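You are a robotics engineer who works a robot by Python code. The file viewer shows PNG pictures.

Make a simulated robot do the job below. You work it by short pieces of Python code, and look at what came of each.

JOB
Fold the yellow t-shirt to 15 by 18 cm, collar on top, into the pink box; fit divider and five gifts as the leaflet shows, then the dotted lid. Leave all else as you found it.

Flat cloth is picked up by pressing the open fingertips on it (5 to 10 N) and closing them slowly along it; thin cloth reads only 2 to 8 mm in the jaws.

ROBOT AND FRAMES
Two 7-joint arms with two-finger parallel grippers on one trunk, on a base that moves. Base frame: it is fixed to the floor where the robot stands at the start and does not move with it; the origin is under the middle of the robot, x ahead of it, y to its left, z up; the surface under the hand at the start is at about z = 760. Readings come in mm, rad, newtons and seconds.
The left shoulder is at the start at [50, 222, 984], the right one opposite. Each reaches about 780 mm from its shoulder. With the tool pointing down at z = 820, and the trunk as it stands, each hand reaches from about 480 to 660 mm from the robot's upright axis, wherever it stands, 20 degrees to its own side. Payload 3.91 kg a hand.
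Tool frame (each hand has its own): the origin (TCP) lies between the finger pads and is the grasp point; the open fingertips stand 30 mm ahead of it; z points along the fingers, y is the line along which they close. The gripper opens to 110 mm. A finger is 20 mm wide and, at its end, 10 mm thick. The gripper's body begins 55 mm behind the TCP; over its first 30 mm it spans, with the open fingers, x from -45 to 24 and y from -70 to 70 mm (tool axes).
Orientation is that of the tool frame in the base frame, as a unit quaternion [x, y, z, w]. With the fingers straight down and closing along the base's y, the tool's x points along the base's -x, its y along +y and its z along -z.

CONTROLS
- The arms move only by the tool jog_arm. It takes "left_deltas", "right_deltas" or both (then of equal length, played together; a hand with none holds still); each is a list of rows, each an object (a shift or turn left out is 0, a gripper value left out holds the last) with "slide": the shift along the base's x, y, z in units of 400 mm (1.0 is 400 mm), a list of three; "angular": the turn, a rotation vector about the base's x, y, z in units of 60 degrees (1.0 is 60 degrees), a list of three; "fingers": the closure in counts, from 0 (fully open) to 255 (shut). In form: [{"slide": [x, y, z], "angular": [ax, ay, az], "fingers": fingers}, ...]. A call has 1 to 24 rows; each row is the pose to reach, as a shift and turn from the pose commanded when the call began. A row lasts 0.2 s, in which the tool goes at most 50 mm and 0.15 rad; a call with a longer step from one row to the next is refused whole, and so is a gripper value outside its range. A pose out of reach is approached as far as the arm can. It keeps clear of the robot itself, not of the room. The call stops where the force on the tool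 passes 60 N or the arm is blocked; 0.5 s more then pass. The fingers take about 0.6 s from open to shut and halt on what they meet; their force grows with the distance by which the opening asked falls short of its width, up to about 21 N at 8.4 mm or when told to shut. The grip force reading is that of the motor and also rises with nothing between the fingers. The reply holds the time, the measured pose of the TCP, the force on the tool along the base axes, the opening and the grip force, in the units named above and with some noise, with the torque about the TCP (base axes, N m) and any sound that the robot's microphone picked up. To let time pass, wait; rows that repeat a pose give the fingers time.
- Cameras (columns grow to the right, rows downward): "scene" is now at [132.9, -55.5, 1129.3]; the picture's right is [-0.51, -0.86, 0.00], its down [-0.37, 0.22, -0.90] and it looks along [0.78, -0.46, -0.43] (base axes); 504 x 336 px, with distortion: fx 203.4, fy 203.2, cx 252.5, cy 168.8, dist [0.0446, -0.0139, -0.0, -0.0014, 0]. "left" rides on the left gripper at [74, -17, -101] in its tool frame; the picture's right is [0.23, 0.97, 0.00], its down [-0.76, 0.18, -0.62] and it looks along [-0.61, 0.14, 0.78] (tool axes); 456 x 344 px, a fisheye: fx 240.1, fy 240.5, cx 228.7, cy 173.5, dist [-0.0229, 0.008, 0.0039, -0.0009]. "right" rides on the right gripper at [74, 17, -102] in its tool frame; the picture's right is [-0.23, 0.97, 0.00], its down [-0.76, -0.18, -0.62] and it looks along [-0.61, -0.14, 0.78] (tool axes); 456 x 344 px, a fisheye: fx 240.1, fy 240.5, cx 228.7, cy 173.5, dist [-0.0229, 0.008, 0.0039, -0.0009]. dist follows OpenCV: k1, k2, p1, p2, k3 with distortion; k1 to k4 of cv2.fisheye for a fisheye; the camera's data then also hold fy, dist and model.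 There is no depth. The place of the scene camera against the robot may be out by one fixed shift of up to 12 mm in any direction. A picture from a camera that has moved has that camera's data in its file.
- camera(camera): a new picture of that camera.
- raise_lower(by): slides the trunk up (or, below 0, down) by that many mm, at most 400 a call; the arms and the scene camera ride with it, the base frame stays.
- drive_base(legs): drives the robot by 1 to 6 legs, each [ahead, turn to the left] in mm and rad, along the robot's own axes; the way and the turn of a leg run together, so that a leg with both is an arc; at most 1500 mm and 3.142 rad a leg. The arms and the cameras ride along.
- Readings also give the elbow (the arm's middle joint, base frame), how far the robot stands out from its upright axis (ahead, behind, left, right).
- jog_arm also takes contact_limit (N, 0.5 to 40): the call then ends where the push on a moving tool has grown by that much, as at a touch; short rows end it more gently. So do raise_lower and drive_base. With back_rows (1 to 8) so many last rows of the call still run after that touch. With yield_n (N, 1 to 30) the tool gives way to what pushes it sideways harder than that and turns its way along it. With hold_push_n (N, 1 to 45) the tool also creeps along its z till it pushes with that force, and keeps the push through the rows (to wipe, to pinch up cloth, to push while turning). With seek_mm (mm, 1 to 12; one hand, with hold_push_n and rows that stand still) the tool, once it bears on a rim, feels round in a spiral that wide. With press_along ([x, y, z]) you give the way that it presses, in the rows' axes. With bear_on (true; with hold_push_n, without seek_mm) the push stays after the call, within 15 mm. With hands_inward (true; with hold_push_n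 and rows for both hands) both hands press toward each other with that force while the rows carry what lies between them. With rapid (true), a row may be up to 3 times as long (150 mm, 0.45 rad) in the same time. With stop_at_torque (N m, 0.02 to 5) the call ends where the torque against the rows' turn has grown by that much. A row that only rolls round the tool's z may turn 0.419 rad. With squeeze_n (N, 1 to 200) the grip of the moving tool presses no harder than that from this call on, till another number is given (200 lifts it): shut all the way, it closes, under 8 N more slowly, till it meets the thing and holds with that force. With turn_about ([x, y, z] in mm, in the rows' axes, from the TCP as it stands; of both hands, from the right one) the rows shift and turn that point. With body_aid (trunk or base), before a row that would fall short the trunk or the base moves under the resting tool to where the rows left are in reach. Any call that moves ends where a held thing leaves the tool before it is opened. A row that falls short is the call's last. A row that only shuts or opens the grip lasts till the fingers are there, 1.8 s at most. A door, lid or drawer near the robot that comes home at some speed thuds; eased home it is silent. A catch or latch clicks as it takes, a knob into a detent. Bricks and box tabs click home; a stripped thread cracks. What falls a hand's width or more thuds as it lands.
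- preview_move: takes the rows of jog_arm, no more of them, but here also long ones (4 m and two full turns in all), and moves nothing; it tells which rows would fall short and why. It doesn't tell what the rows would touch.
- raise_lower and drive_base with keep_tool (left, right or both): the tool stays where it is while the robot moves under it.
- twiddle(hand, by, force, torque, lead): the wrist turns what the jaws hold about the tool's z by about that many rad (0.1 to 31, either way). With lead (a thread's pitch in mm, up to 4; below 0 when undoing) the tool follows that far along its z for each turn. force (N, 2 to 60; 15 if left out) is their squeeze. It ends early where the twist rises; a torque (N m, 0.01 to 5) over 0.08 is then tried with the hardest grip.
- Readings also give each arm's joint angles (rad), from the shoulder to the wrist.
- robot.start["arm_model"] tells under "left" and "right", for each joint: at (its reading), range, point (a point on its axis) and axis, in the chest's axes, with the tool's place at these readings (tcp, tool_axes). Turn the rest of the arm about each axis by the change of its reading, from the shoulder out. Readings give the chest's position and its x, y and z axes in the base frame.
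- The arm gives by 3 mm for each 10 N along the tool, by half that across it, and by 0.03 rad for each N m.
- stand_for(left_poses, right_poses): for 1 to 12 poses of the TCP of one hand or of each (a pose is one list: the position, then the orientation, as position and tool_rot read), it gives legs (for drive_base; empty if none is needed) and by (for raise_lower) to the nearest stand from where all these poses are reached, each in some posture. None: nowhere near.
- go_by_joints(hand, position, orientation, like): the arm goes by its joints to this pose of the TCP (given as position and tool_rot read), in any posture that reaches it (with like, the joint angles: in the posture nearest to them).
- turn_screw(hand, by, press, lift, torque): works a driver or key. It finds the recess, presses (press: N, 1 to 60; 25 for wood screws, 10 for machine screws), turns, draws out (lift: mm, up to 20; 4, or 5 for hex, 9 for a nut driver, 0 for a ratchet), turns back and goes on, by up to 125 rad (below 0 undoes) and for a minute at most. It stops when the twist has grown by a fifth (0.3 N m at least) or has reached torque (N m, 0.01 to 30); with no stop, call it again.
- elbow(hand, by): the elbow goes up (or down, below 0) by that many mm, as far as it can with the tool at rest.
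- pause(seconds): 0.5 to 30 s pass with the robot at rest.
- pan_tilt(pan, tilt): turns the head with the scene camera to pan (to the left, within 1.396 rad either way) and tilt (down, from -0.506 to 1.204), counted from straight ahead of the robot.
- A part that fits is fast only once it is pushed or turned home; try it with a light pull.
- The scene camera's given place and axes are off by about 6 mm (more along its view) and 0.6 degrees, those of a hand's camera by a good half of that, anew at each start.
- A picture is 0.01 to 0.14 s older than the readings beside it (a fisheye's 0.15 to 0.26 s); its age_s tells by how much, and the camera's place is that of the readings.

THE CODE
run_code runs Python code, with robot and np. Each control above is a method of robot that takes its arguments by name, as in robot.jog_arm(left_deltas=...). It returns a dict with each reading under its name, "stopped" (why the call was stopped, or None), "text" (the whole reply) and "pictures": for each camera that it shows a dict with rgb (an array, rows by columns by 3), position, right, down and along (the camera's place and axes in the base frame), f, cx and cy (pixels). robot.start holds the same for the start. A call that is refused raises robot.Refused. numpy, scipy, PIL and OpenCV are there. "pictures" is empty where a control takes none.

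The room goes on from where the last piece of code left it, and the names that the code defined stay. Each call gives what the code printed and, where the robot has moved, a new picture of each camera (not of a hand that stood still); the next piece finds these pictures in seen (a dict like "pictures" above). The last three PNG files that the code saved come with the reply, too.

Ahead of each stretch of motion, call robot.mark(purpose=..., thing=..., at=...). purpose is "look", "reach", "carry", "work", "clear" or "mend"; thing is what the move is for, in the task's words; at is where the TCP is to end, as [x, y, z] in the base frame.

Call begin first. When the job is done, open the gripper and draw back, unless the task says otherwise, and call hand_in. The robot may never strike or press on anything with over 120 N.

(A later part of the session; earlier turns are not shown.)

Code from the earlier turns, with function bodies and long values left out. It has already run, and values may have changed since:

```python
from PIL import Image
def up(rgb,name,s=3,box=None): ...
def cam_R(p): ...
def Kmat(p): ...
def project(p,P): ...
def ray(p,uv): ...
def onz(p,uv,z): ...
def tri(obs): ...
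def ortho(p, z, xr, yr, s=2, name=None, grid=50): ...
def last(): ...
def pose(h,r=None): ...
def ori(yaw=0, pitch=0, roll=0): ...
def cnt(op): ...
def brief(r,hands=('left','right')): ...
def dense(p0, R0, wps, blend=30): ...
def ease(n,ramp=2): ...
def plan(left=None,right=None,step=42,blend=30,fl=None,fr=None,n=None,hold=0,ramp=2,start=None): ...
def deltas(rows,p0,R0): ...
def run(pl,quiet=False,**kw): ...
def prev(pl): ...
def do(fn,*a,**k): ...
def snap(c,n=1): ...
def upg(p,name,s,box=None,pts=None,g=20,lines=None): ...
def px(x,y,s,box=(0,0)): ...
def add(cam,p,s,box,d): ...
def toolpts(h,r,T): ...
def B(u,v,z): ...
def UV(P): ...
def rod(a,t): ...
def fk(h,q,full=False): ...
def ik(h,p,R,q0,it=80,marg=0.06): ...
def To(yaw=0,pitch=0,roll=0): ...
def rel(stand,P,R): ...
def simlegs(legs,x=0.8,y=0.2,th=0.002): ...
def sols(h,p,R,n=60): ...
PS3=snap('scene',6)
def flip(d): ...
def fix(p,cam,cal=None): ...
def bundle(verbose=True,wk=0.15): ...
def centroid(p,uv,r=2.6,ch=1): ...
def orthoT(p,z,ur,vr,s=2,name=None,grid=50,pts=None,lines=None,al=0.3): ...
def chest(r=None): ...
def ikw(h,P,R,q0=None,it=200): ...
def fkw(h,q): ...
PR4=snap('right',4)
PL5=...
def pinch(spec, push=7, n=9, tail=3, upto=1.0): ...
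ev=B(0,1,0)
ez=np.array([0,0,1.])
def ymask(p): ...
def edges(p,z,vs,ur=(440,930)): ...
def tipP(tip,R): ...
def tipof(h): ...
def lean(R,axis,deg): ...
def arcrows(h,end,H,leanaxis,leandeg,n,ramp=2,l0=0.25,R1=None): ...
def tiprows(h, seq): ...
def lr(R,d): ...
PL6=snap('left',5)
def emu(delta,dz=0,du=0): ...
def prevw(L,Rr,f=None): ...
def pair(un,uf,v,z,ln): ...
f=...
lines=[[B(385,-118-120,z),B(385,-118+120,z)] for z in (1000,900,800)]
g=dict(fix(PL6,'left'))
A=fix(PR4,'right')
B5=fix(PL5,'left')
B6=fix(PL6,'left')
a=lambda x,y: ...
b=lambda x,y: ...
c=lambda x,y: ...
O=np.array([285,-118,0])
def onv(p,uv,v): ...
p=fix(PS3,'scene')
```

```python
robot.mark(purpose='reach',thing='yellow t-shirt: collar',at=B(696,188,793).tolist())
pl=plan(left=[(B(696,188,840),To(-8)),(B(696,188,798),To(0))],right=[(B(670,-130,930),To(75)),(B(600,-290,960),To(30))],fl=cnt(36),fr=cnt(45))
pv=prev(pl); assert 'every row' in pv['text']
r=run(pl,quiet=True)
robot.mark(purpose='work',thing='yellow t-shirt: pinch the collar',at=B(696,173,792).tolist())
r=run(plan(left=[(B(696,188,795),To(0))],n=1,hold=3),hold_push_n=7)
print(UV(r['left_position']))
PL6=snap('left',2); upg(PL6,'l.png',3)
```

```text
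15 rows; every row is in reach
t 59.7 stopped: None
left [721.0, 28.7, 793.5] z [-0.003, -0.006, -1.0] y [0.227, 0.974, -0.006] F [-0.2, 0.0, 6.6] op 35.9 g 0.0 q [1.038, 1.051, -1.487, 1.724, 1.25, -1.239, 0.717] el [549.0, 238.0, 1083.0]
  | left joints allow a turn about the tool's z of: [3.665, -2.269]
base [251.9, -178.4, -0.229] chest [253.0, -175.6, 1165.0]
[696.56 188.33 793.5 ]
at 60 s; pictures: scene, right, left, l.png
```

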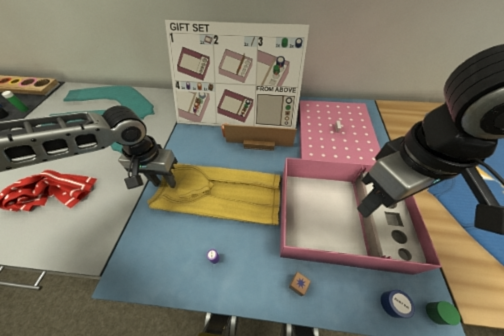

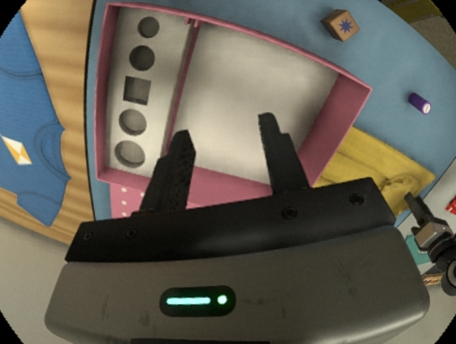

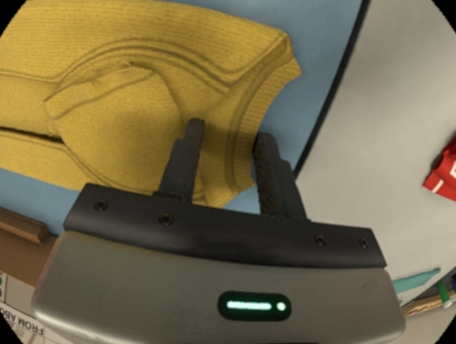

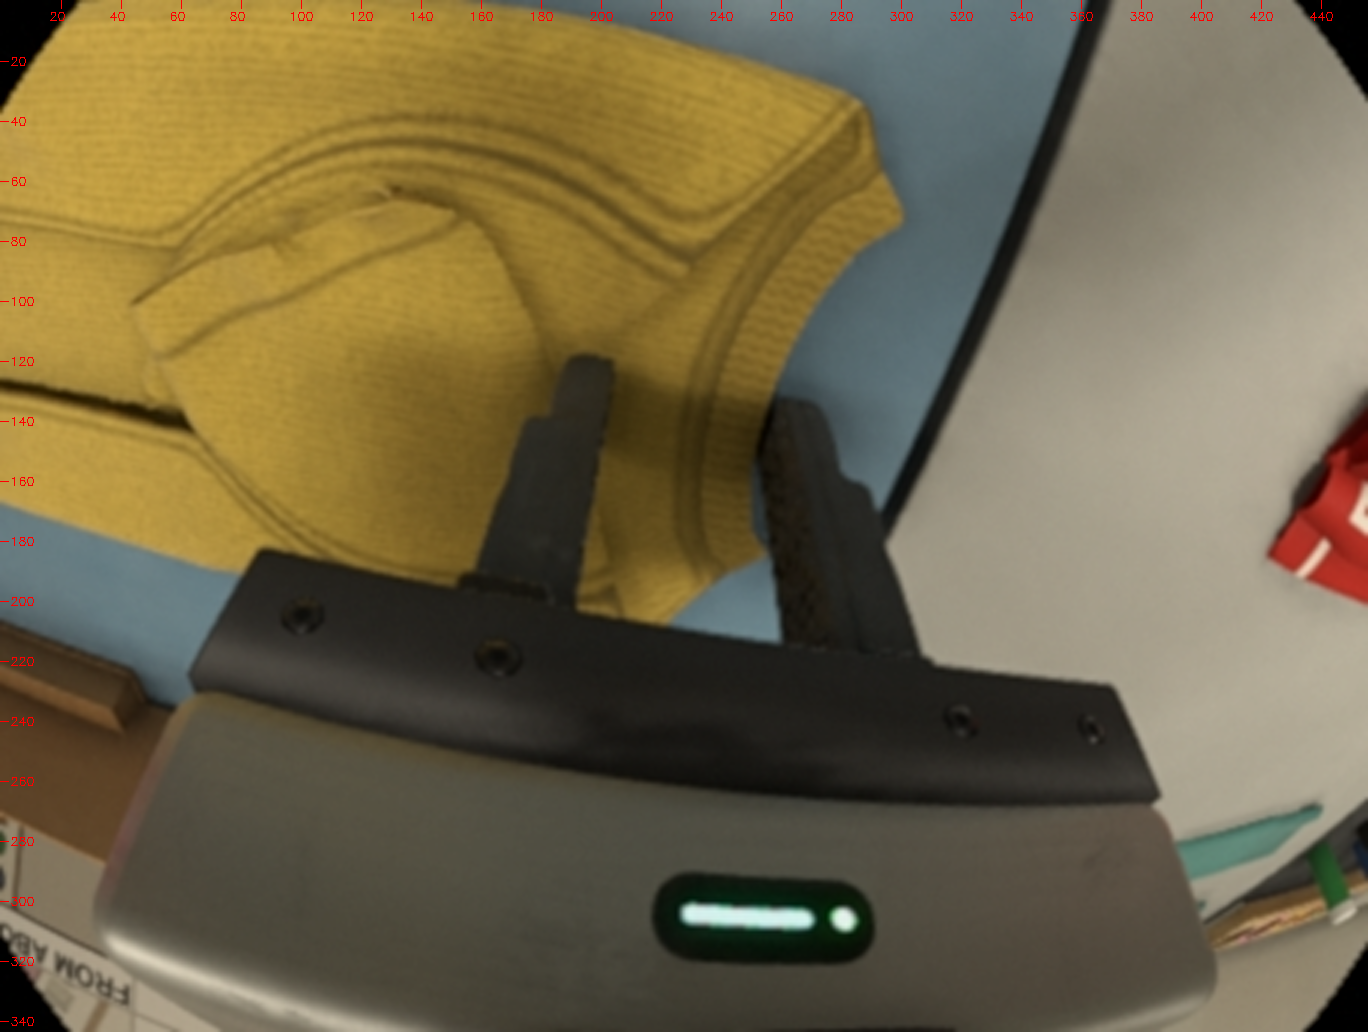

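```python
PR7=snap('right',5); PS7=snap('scene',5)
r=pinch({'left':(36,-ev,1)},n=8,tail=2)
print(UV(r['left_position']))
PL6=snap('left',2); upg(PL6,'l.png',3); PS6=snap('scene',3)
orthoT(fix(PS6,'scene'),766,(560,830),(-170,260),3,'o.png')
```

```text
t 66.6 stopped: None
left [718.5, 13.7, 793.5] z [0.002, -0.002, -1.0] y [0.223, 0.975, -0.002] F [1.2, 1.8, 6.5] op 2.9 g 5.5 q [1.037, 1.018, -1.484, 1.738, 1.225, -1.257, 0.766] el [554.0, 232.0, 1078.0]
  | left joints allow a turn about the tool's z of: [3.84, -2.269]
base [251.9, -178.5, -0.229] chest [252.9, -175.7, 1164.9]
[697.46 173.15 793.5 ]
at 67 s; pictures: scene, left, l.png, o.png
```

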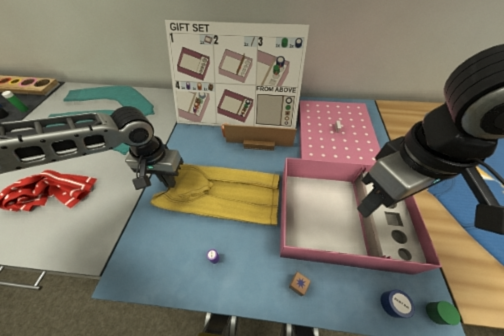

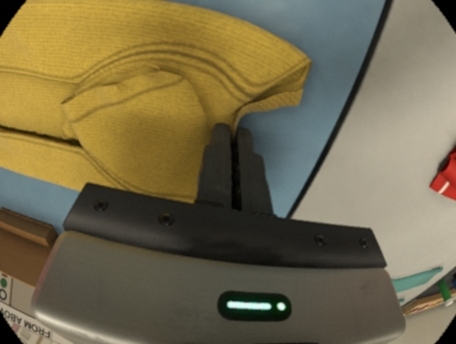

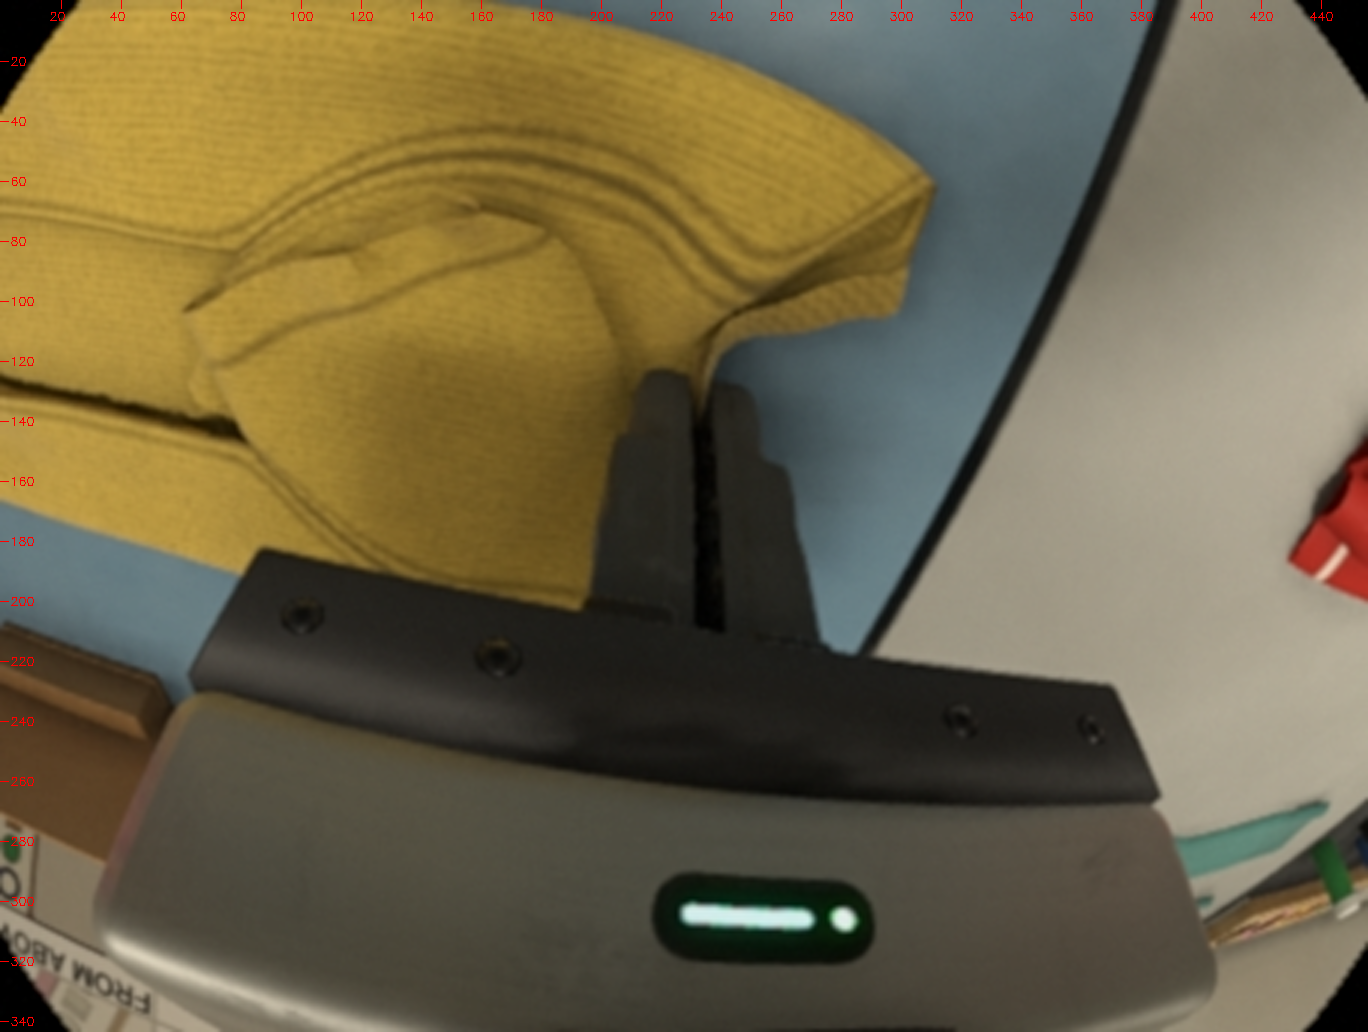

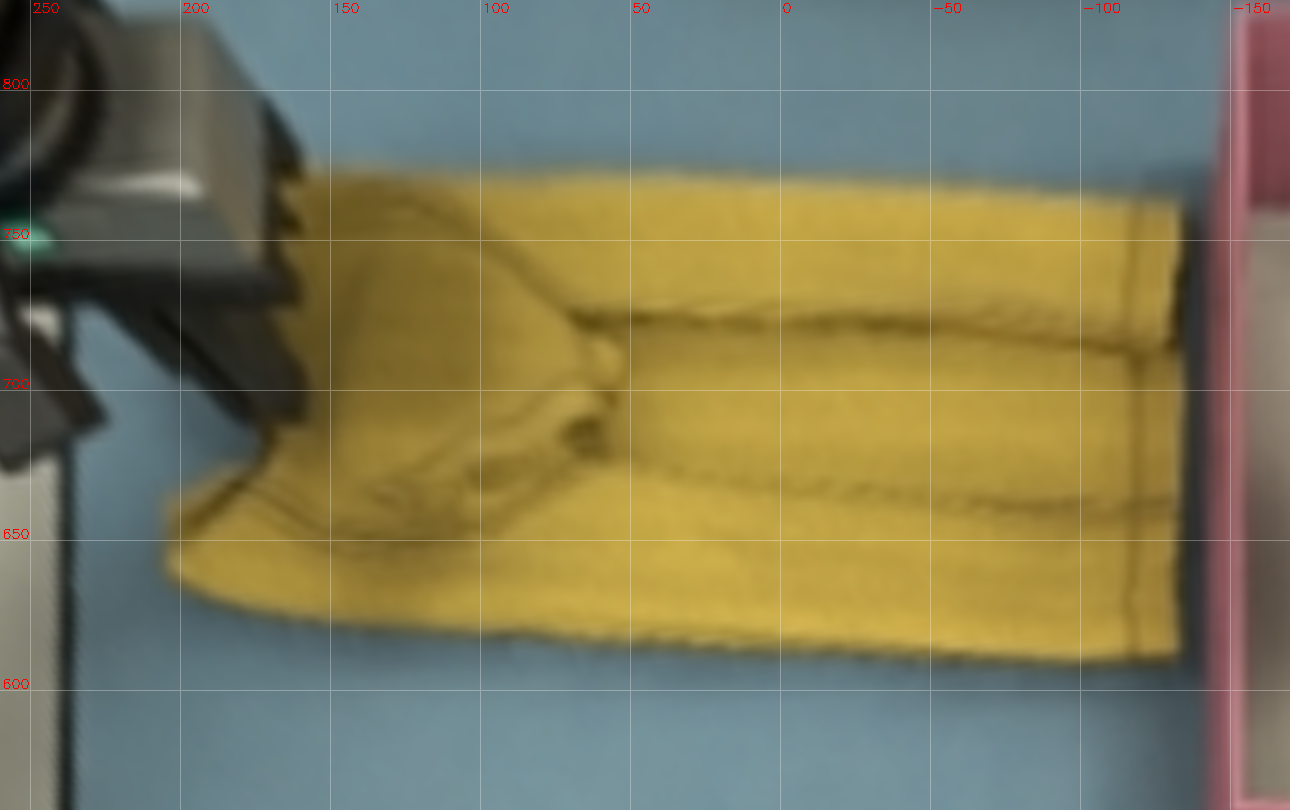

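```python
robot.mark(purpose='work',thing='yellow t-shirt: fold the collar half over the hem',at=B(687,-79,812).tolist())
t0=tipof('left'); R0=To(0); end=B(687,-79,783)
def arcpt(e,H=103):
    a=np.pi*e; return t0+(end-t0)*(1-np.cos(a))/2+ez*H*np.sin(a)
rows=[(tipP(arcpt(0.58*e)+ez*3*min(1,4*e),R0),R0,None) for e in ease(11)]
r=run({'left':rows}); print(UV(tipof('left')))
PL6=snap('left',2); upg(PL6,'l.png',3); PS6=snap('scene',3); upg(PS6,'s.png',6,(100,100,320,280)); PR6=snap('right',3); upg(PR6,'r.png',6,(280,60,456,260))
```

```text
t 69.2 stopped: None
left [675.8, -139.3, 904.9] z [0.0, 0.0, -1.0] y [0.224, 0.974, 0.0] F [1.3, 0.5, -0.6] op 2.9 g 5.0 q [1.241, 0.679, -1.408, 1.908, 1.314, -1.609, 1.208] el [618.0, 143.0, 1089.0]
  | left joints allow a turn about the tool's z of: [4.189, -1.92]
base [251.9, -178.4, -0.229] chest [253.3, -175.6, 1165.3]
[689.86  14.49 874.9 ]
at 70 s; pictures: scene, left, l.png, s.png, r.png
```

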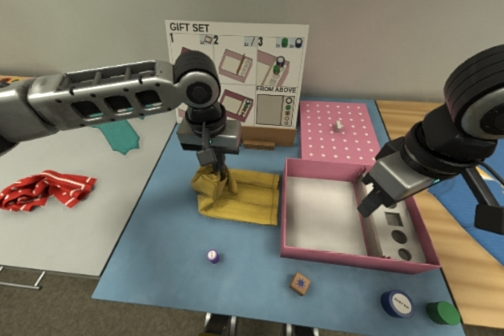

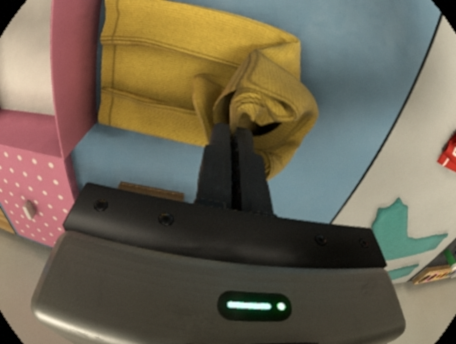

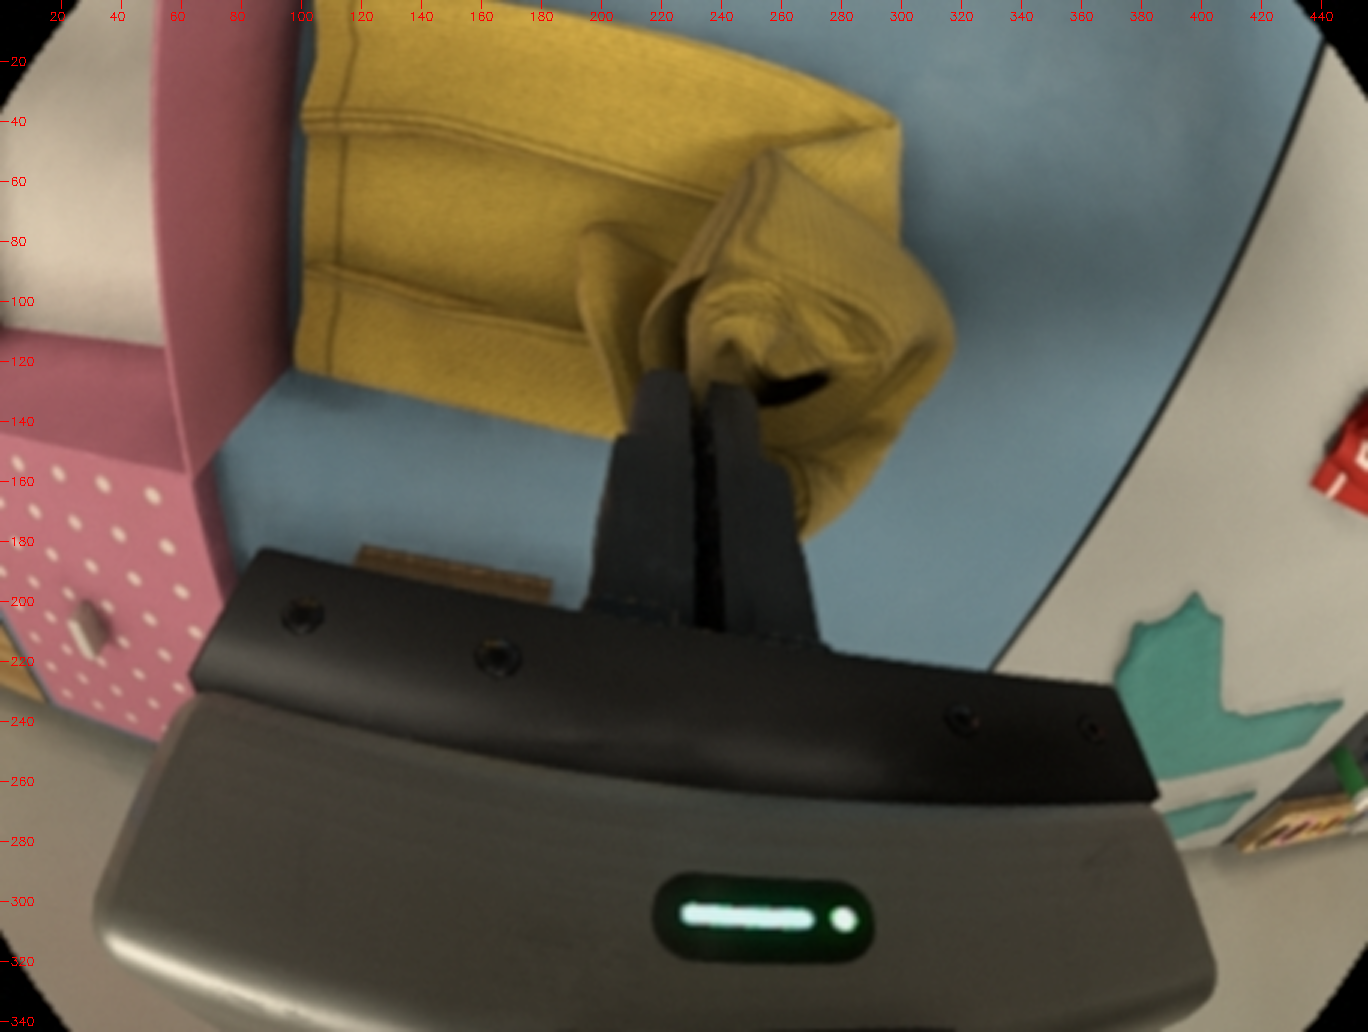

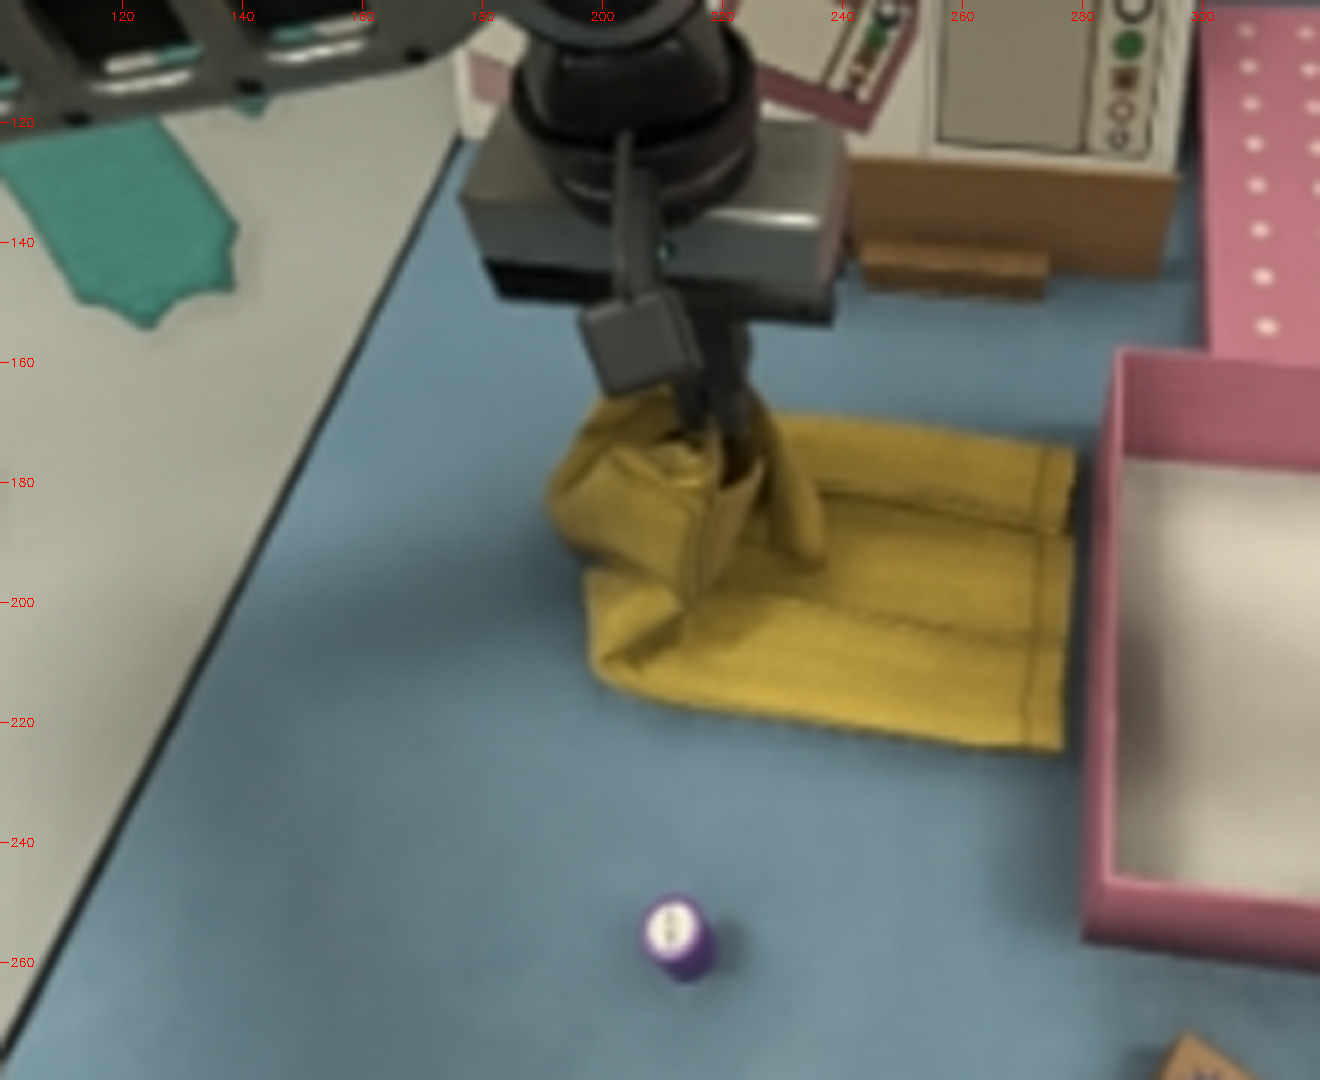

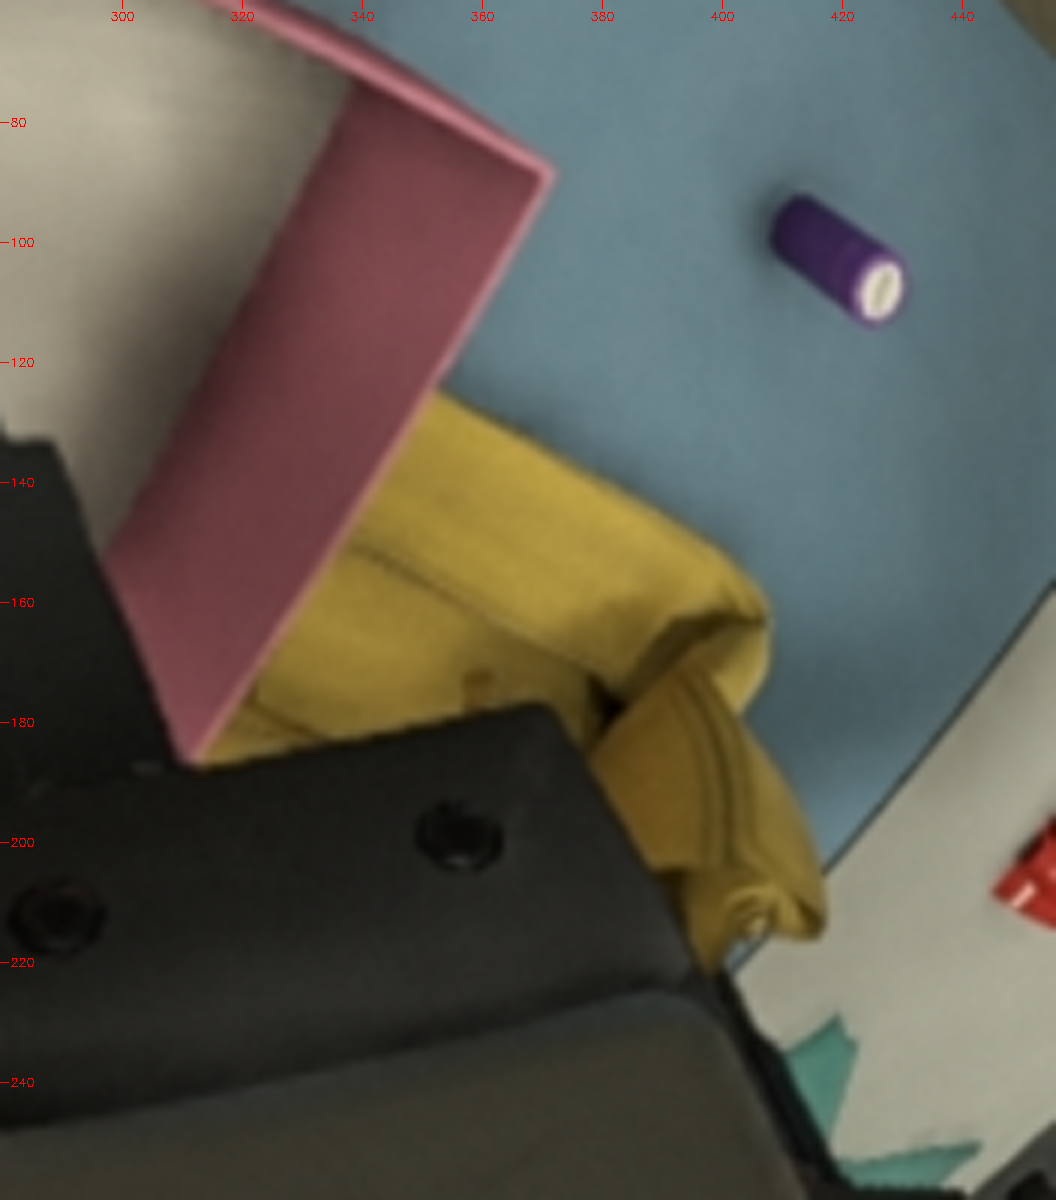

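```python
rows=[(tipP(arcpt(0.58+0.34*e),R0),R0,None) for e in ease(7)]
r=run({'left':rows}); print(UV(tipof('left')))
PL6=snap('left',3); upg(PL6,'l.png',3); PS6=snap('scene',3); upg(PS6,'s.png',9,(160,130,310,250))
```

```text
t 71.9 stopped: None
left [653.3, -225.5, 838.6] z [-0.002, 0.0, -1.0] y [0.224, 0.974, -0.0] F [0.4, 0.0, 1.9] op 2.9 g 6.0 q [1.152, 0.384, -1.513, 1.695, 1.175, -1.518, 1.314] el [626.0, 61.0, 1051.0]
  | left joints allow a turn about the tool's z of: [4.363, -2.094]
base [251.9, -178.5, -0.229] chest [253.3, -175.5, 1165.8]
[687.03 -74.57 808.6 ]
at 72 s; pictures: scene, left, l.png, s.png
```

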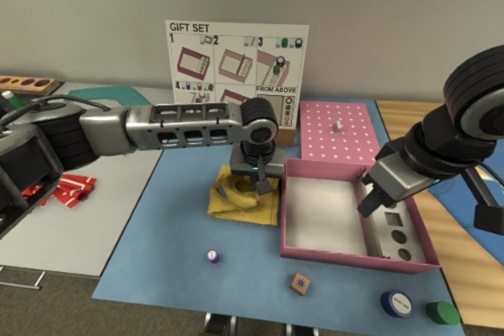

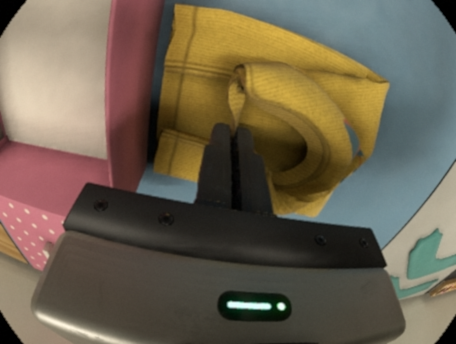

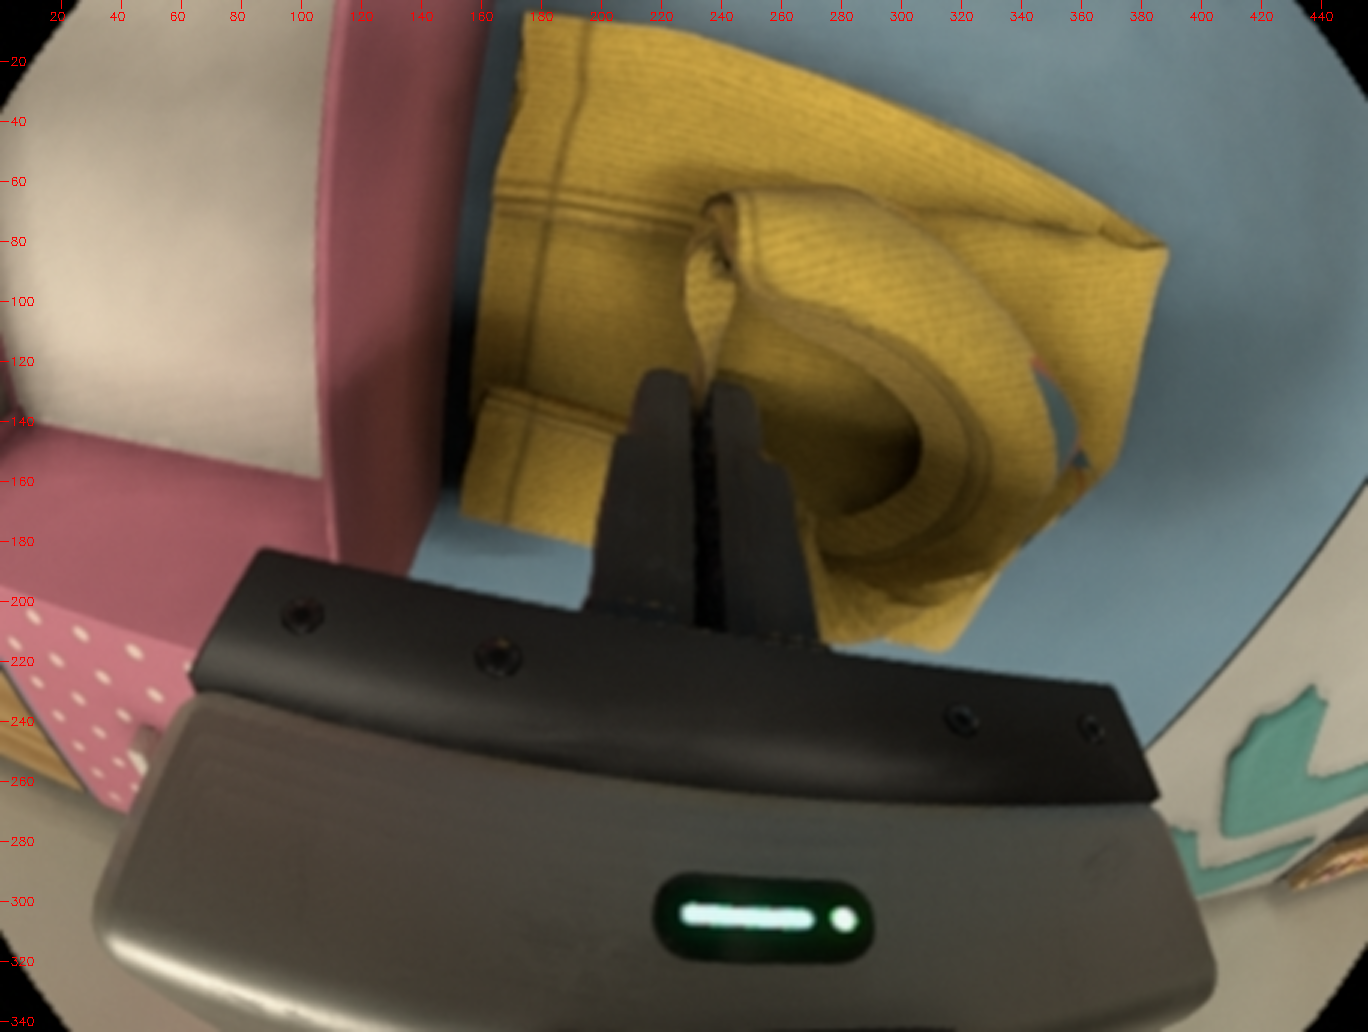

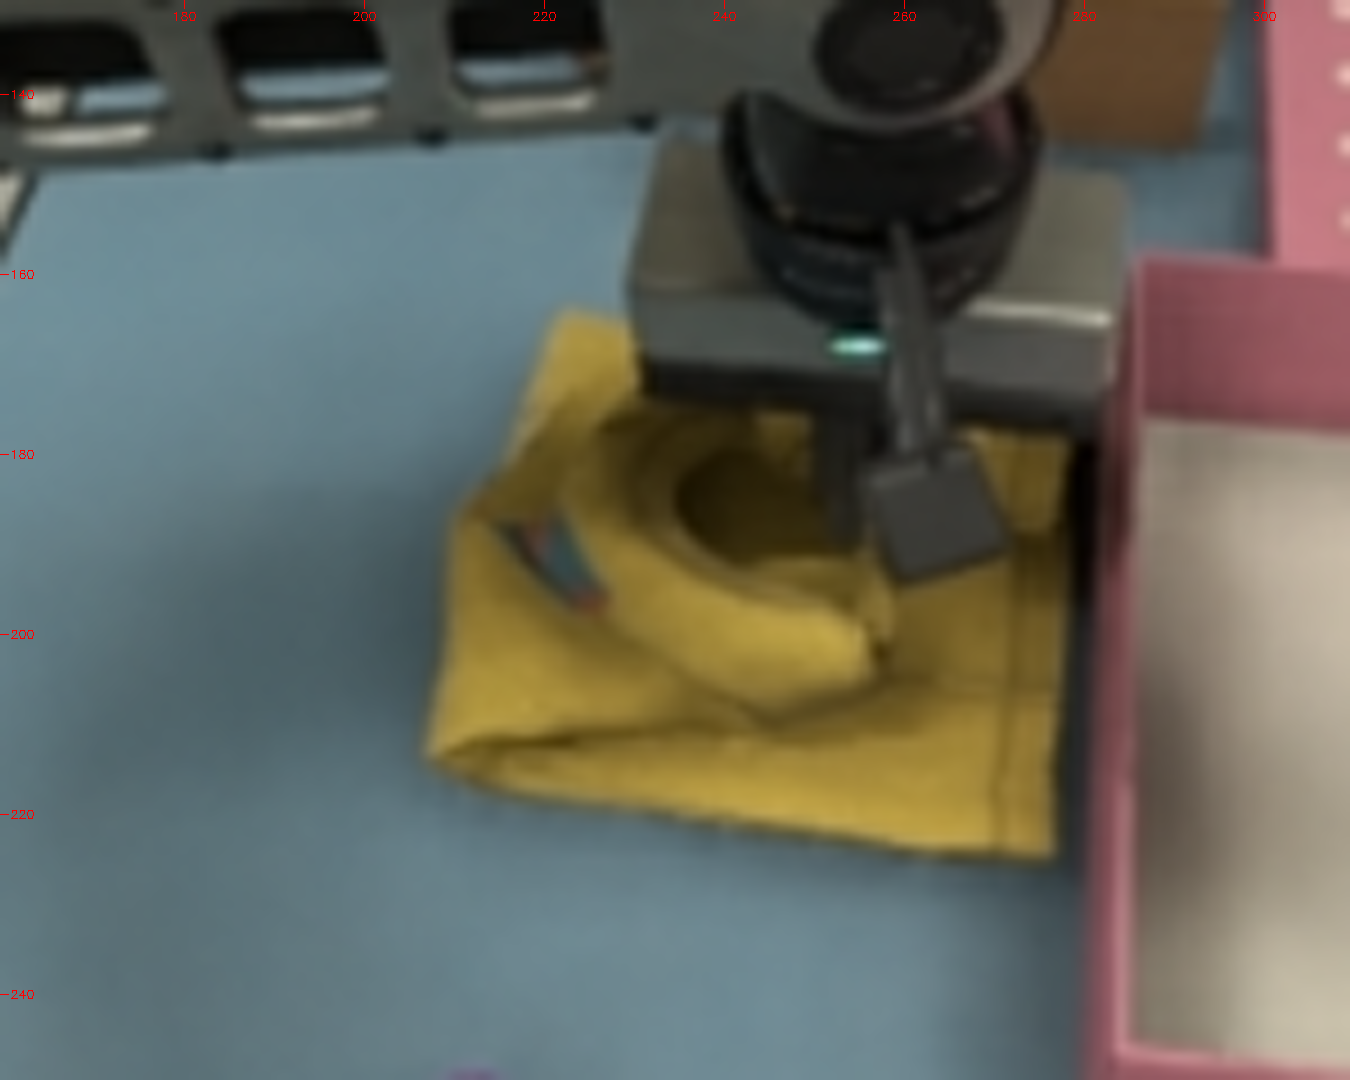

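```python
r=run({'left':tiprows('left',[(0,-3,-8,None),(0,-6,-18,None),(0,-8,-26,None),(0,-9,-29,12),(0,-14,-30,16),(0,-24,-30,16),(0,-34,-29,16),(0,-38,-18,16),(0,-36,8,16),(0,-26,40,20),(0,-12,70,30),(0,-4,85,36)])})
print(UV(tipof('left')))
PL6=snap('left',3); upg(PL6,'l.png',3); PS6=snap('scene',4); upg(PS6,'s.png',9,(160,130,310,250))
```

```text
t 74.8 stopped: None
left [652.3, -229.6, 923.9] z [-0.006, -0.001, -1.0] y [0.223, 0.975, -0.003] F [0.5, -0.9, -2.4] op 35.6 g 0.1 q [1.278, 0.382, -1.396, 1.778, 1.321, -1.682, 1.363] el [639.0, 58.0, 1086.0]
  | left joints allow a turn about the tool's z of: [4.363, -1.745]
base [251.9, -178.5, -0.229] chest [253.3, -175.6, 1165.1]
[686.85 -78.86 893.9 ]
at 75 s; pictures: scene, left, l.png, s.png
```

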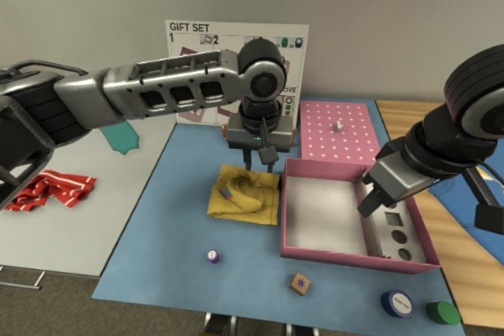

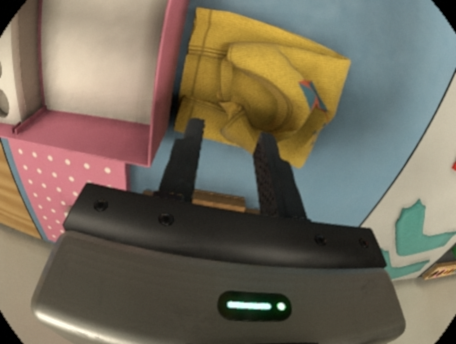

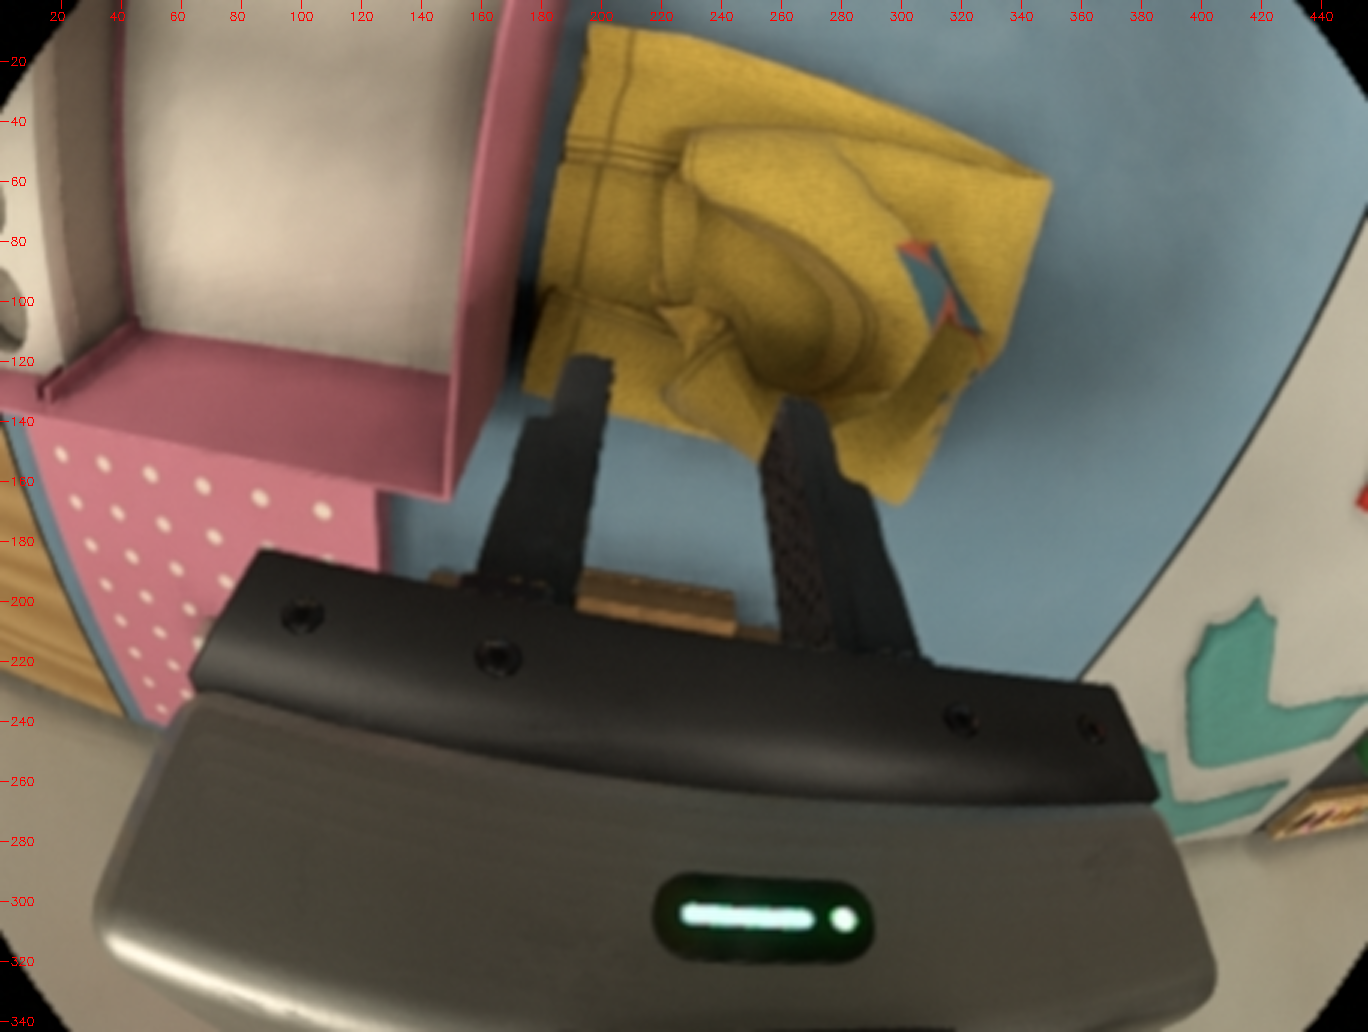

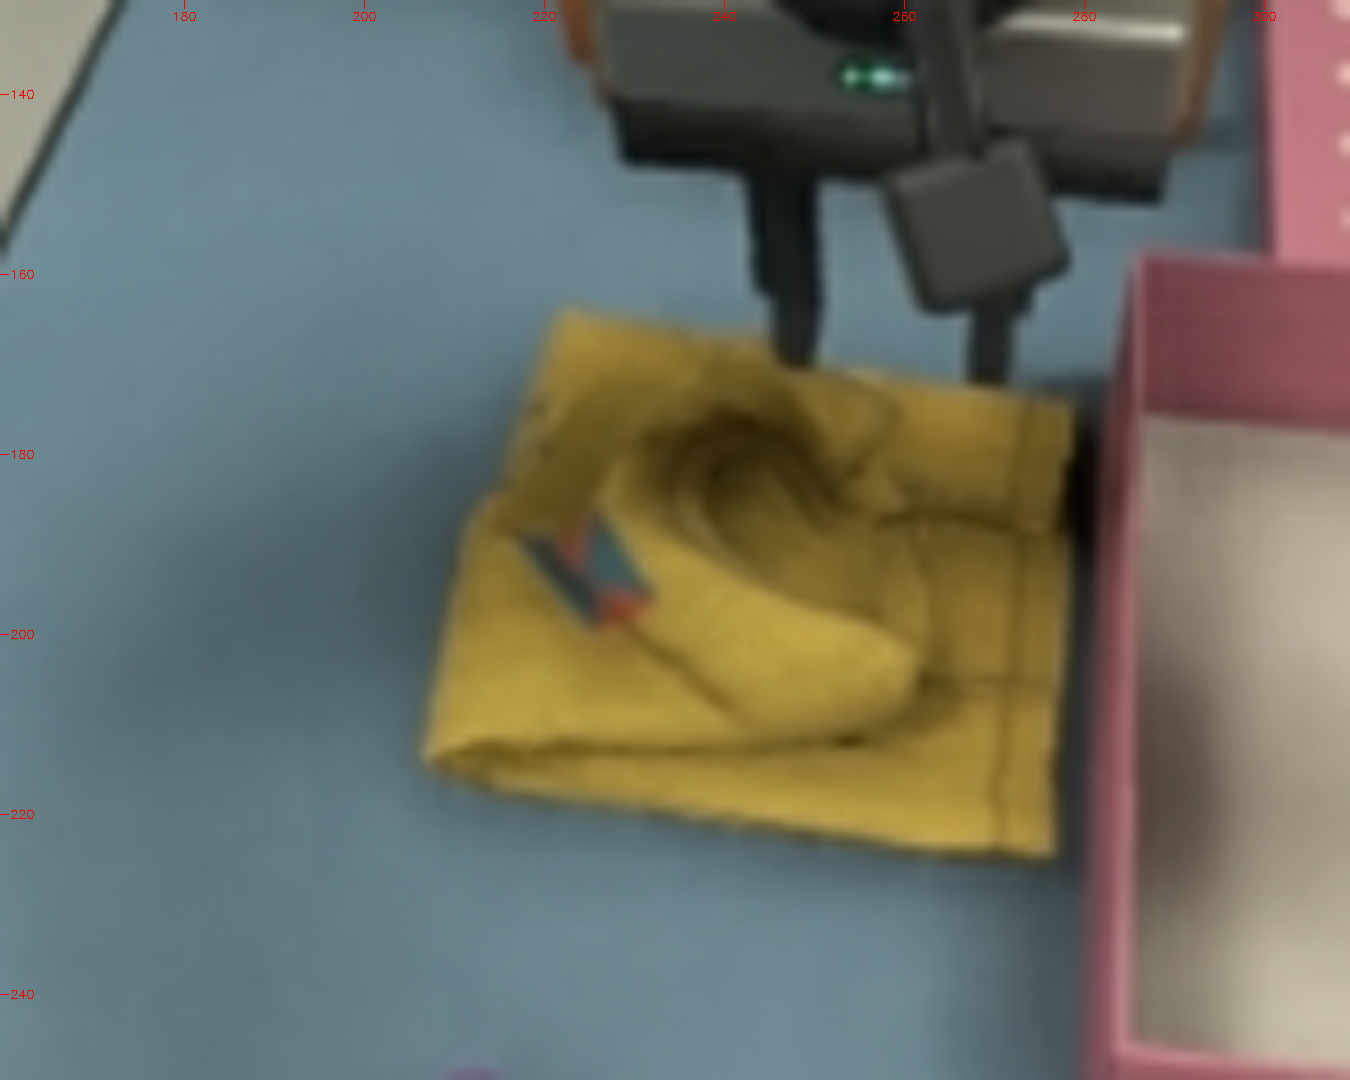

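```python
PL6=snap('left',8); PS6=snap('scene',8)
def enh(im,lo=40,hi=215):
    g=im[...,0].astype(float)*0.5+im[...,1]*0.5
    return np.clip((im.astype(float)-lo*0.6)*255/(hi-lo*0.6),0,255).astype(np.uint8)
a=orthoT(fix(PS6,'scene'),778,(590,800),(-160,70),5,grid=20,al=0.15); b=orthoT(fix(PL6,'left'),778,(590,800),(-160,70),5,grid=20,al=0.15)
Image.fromarray(enh(a)).save('a.png'); Image.fromarray(enh(b)).save('b.png')
Image.fromarray(enh(upg(PL6,None,8,(165,0,360,175)))).save('l.png')
```

```text
at 75 s; pictures: a.png, b.png, l.png
```

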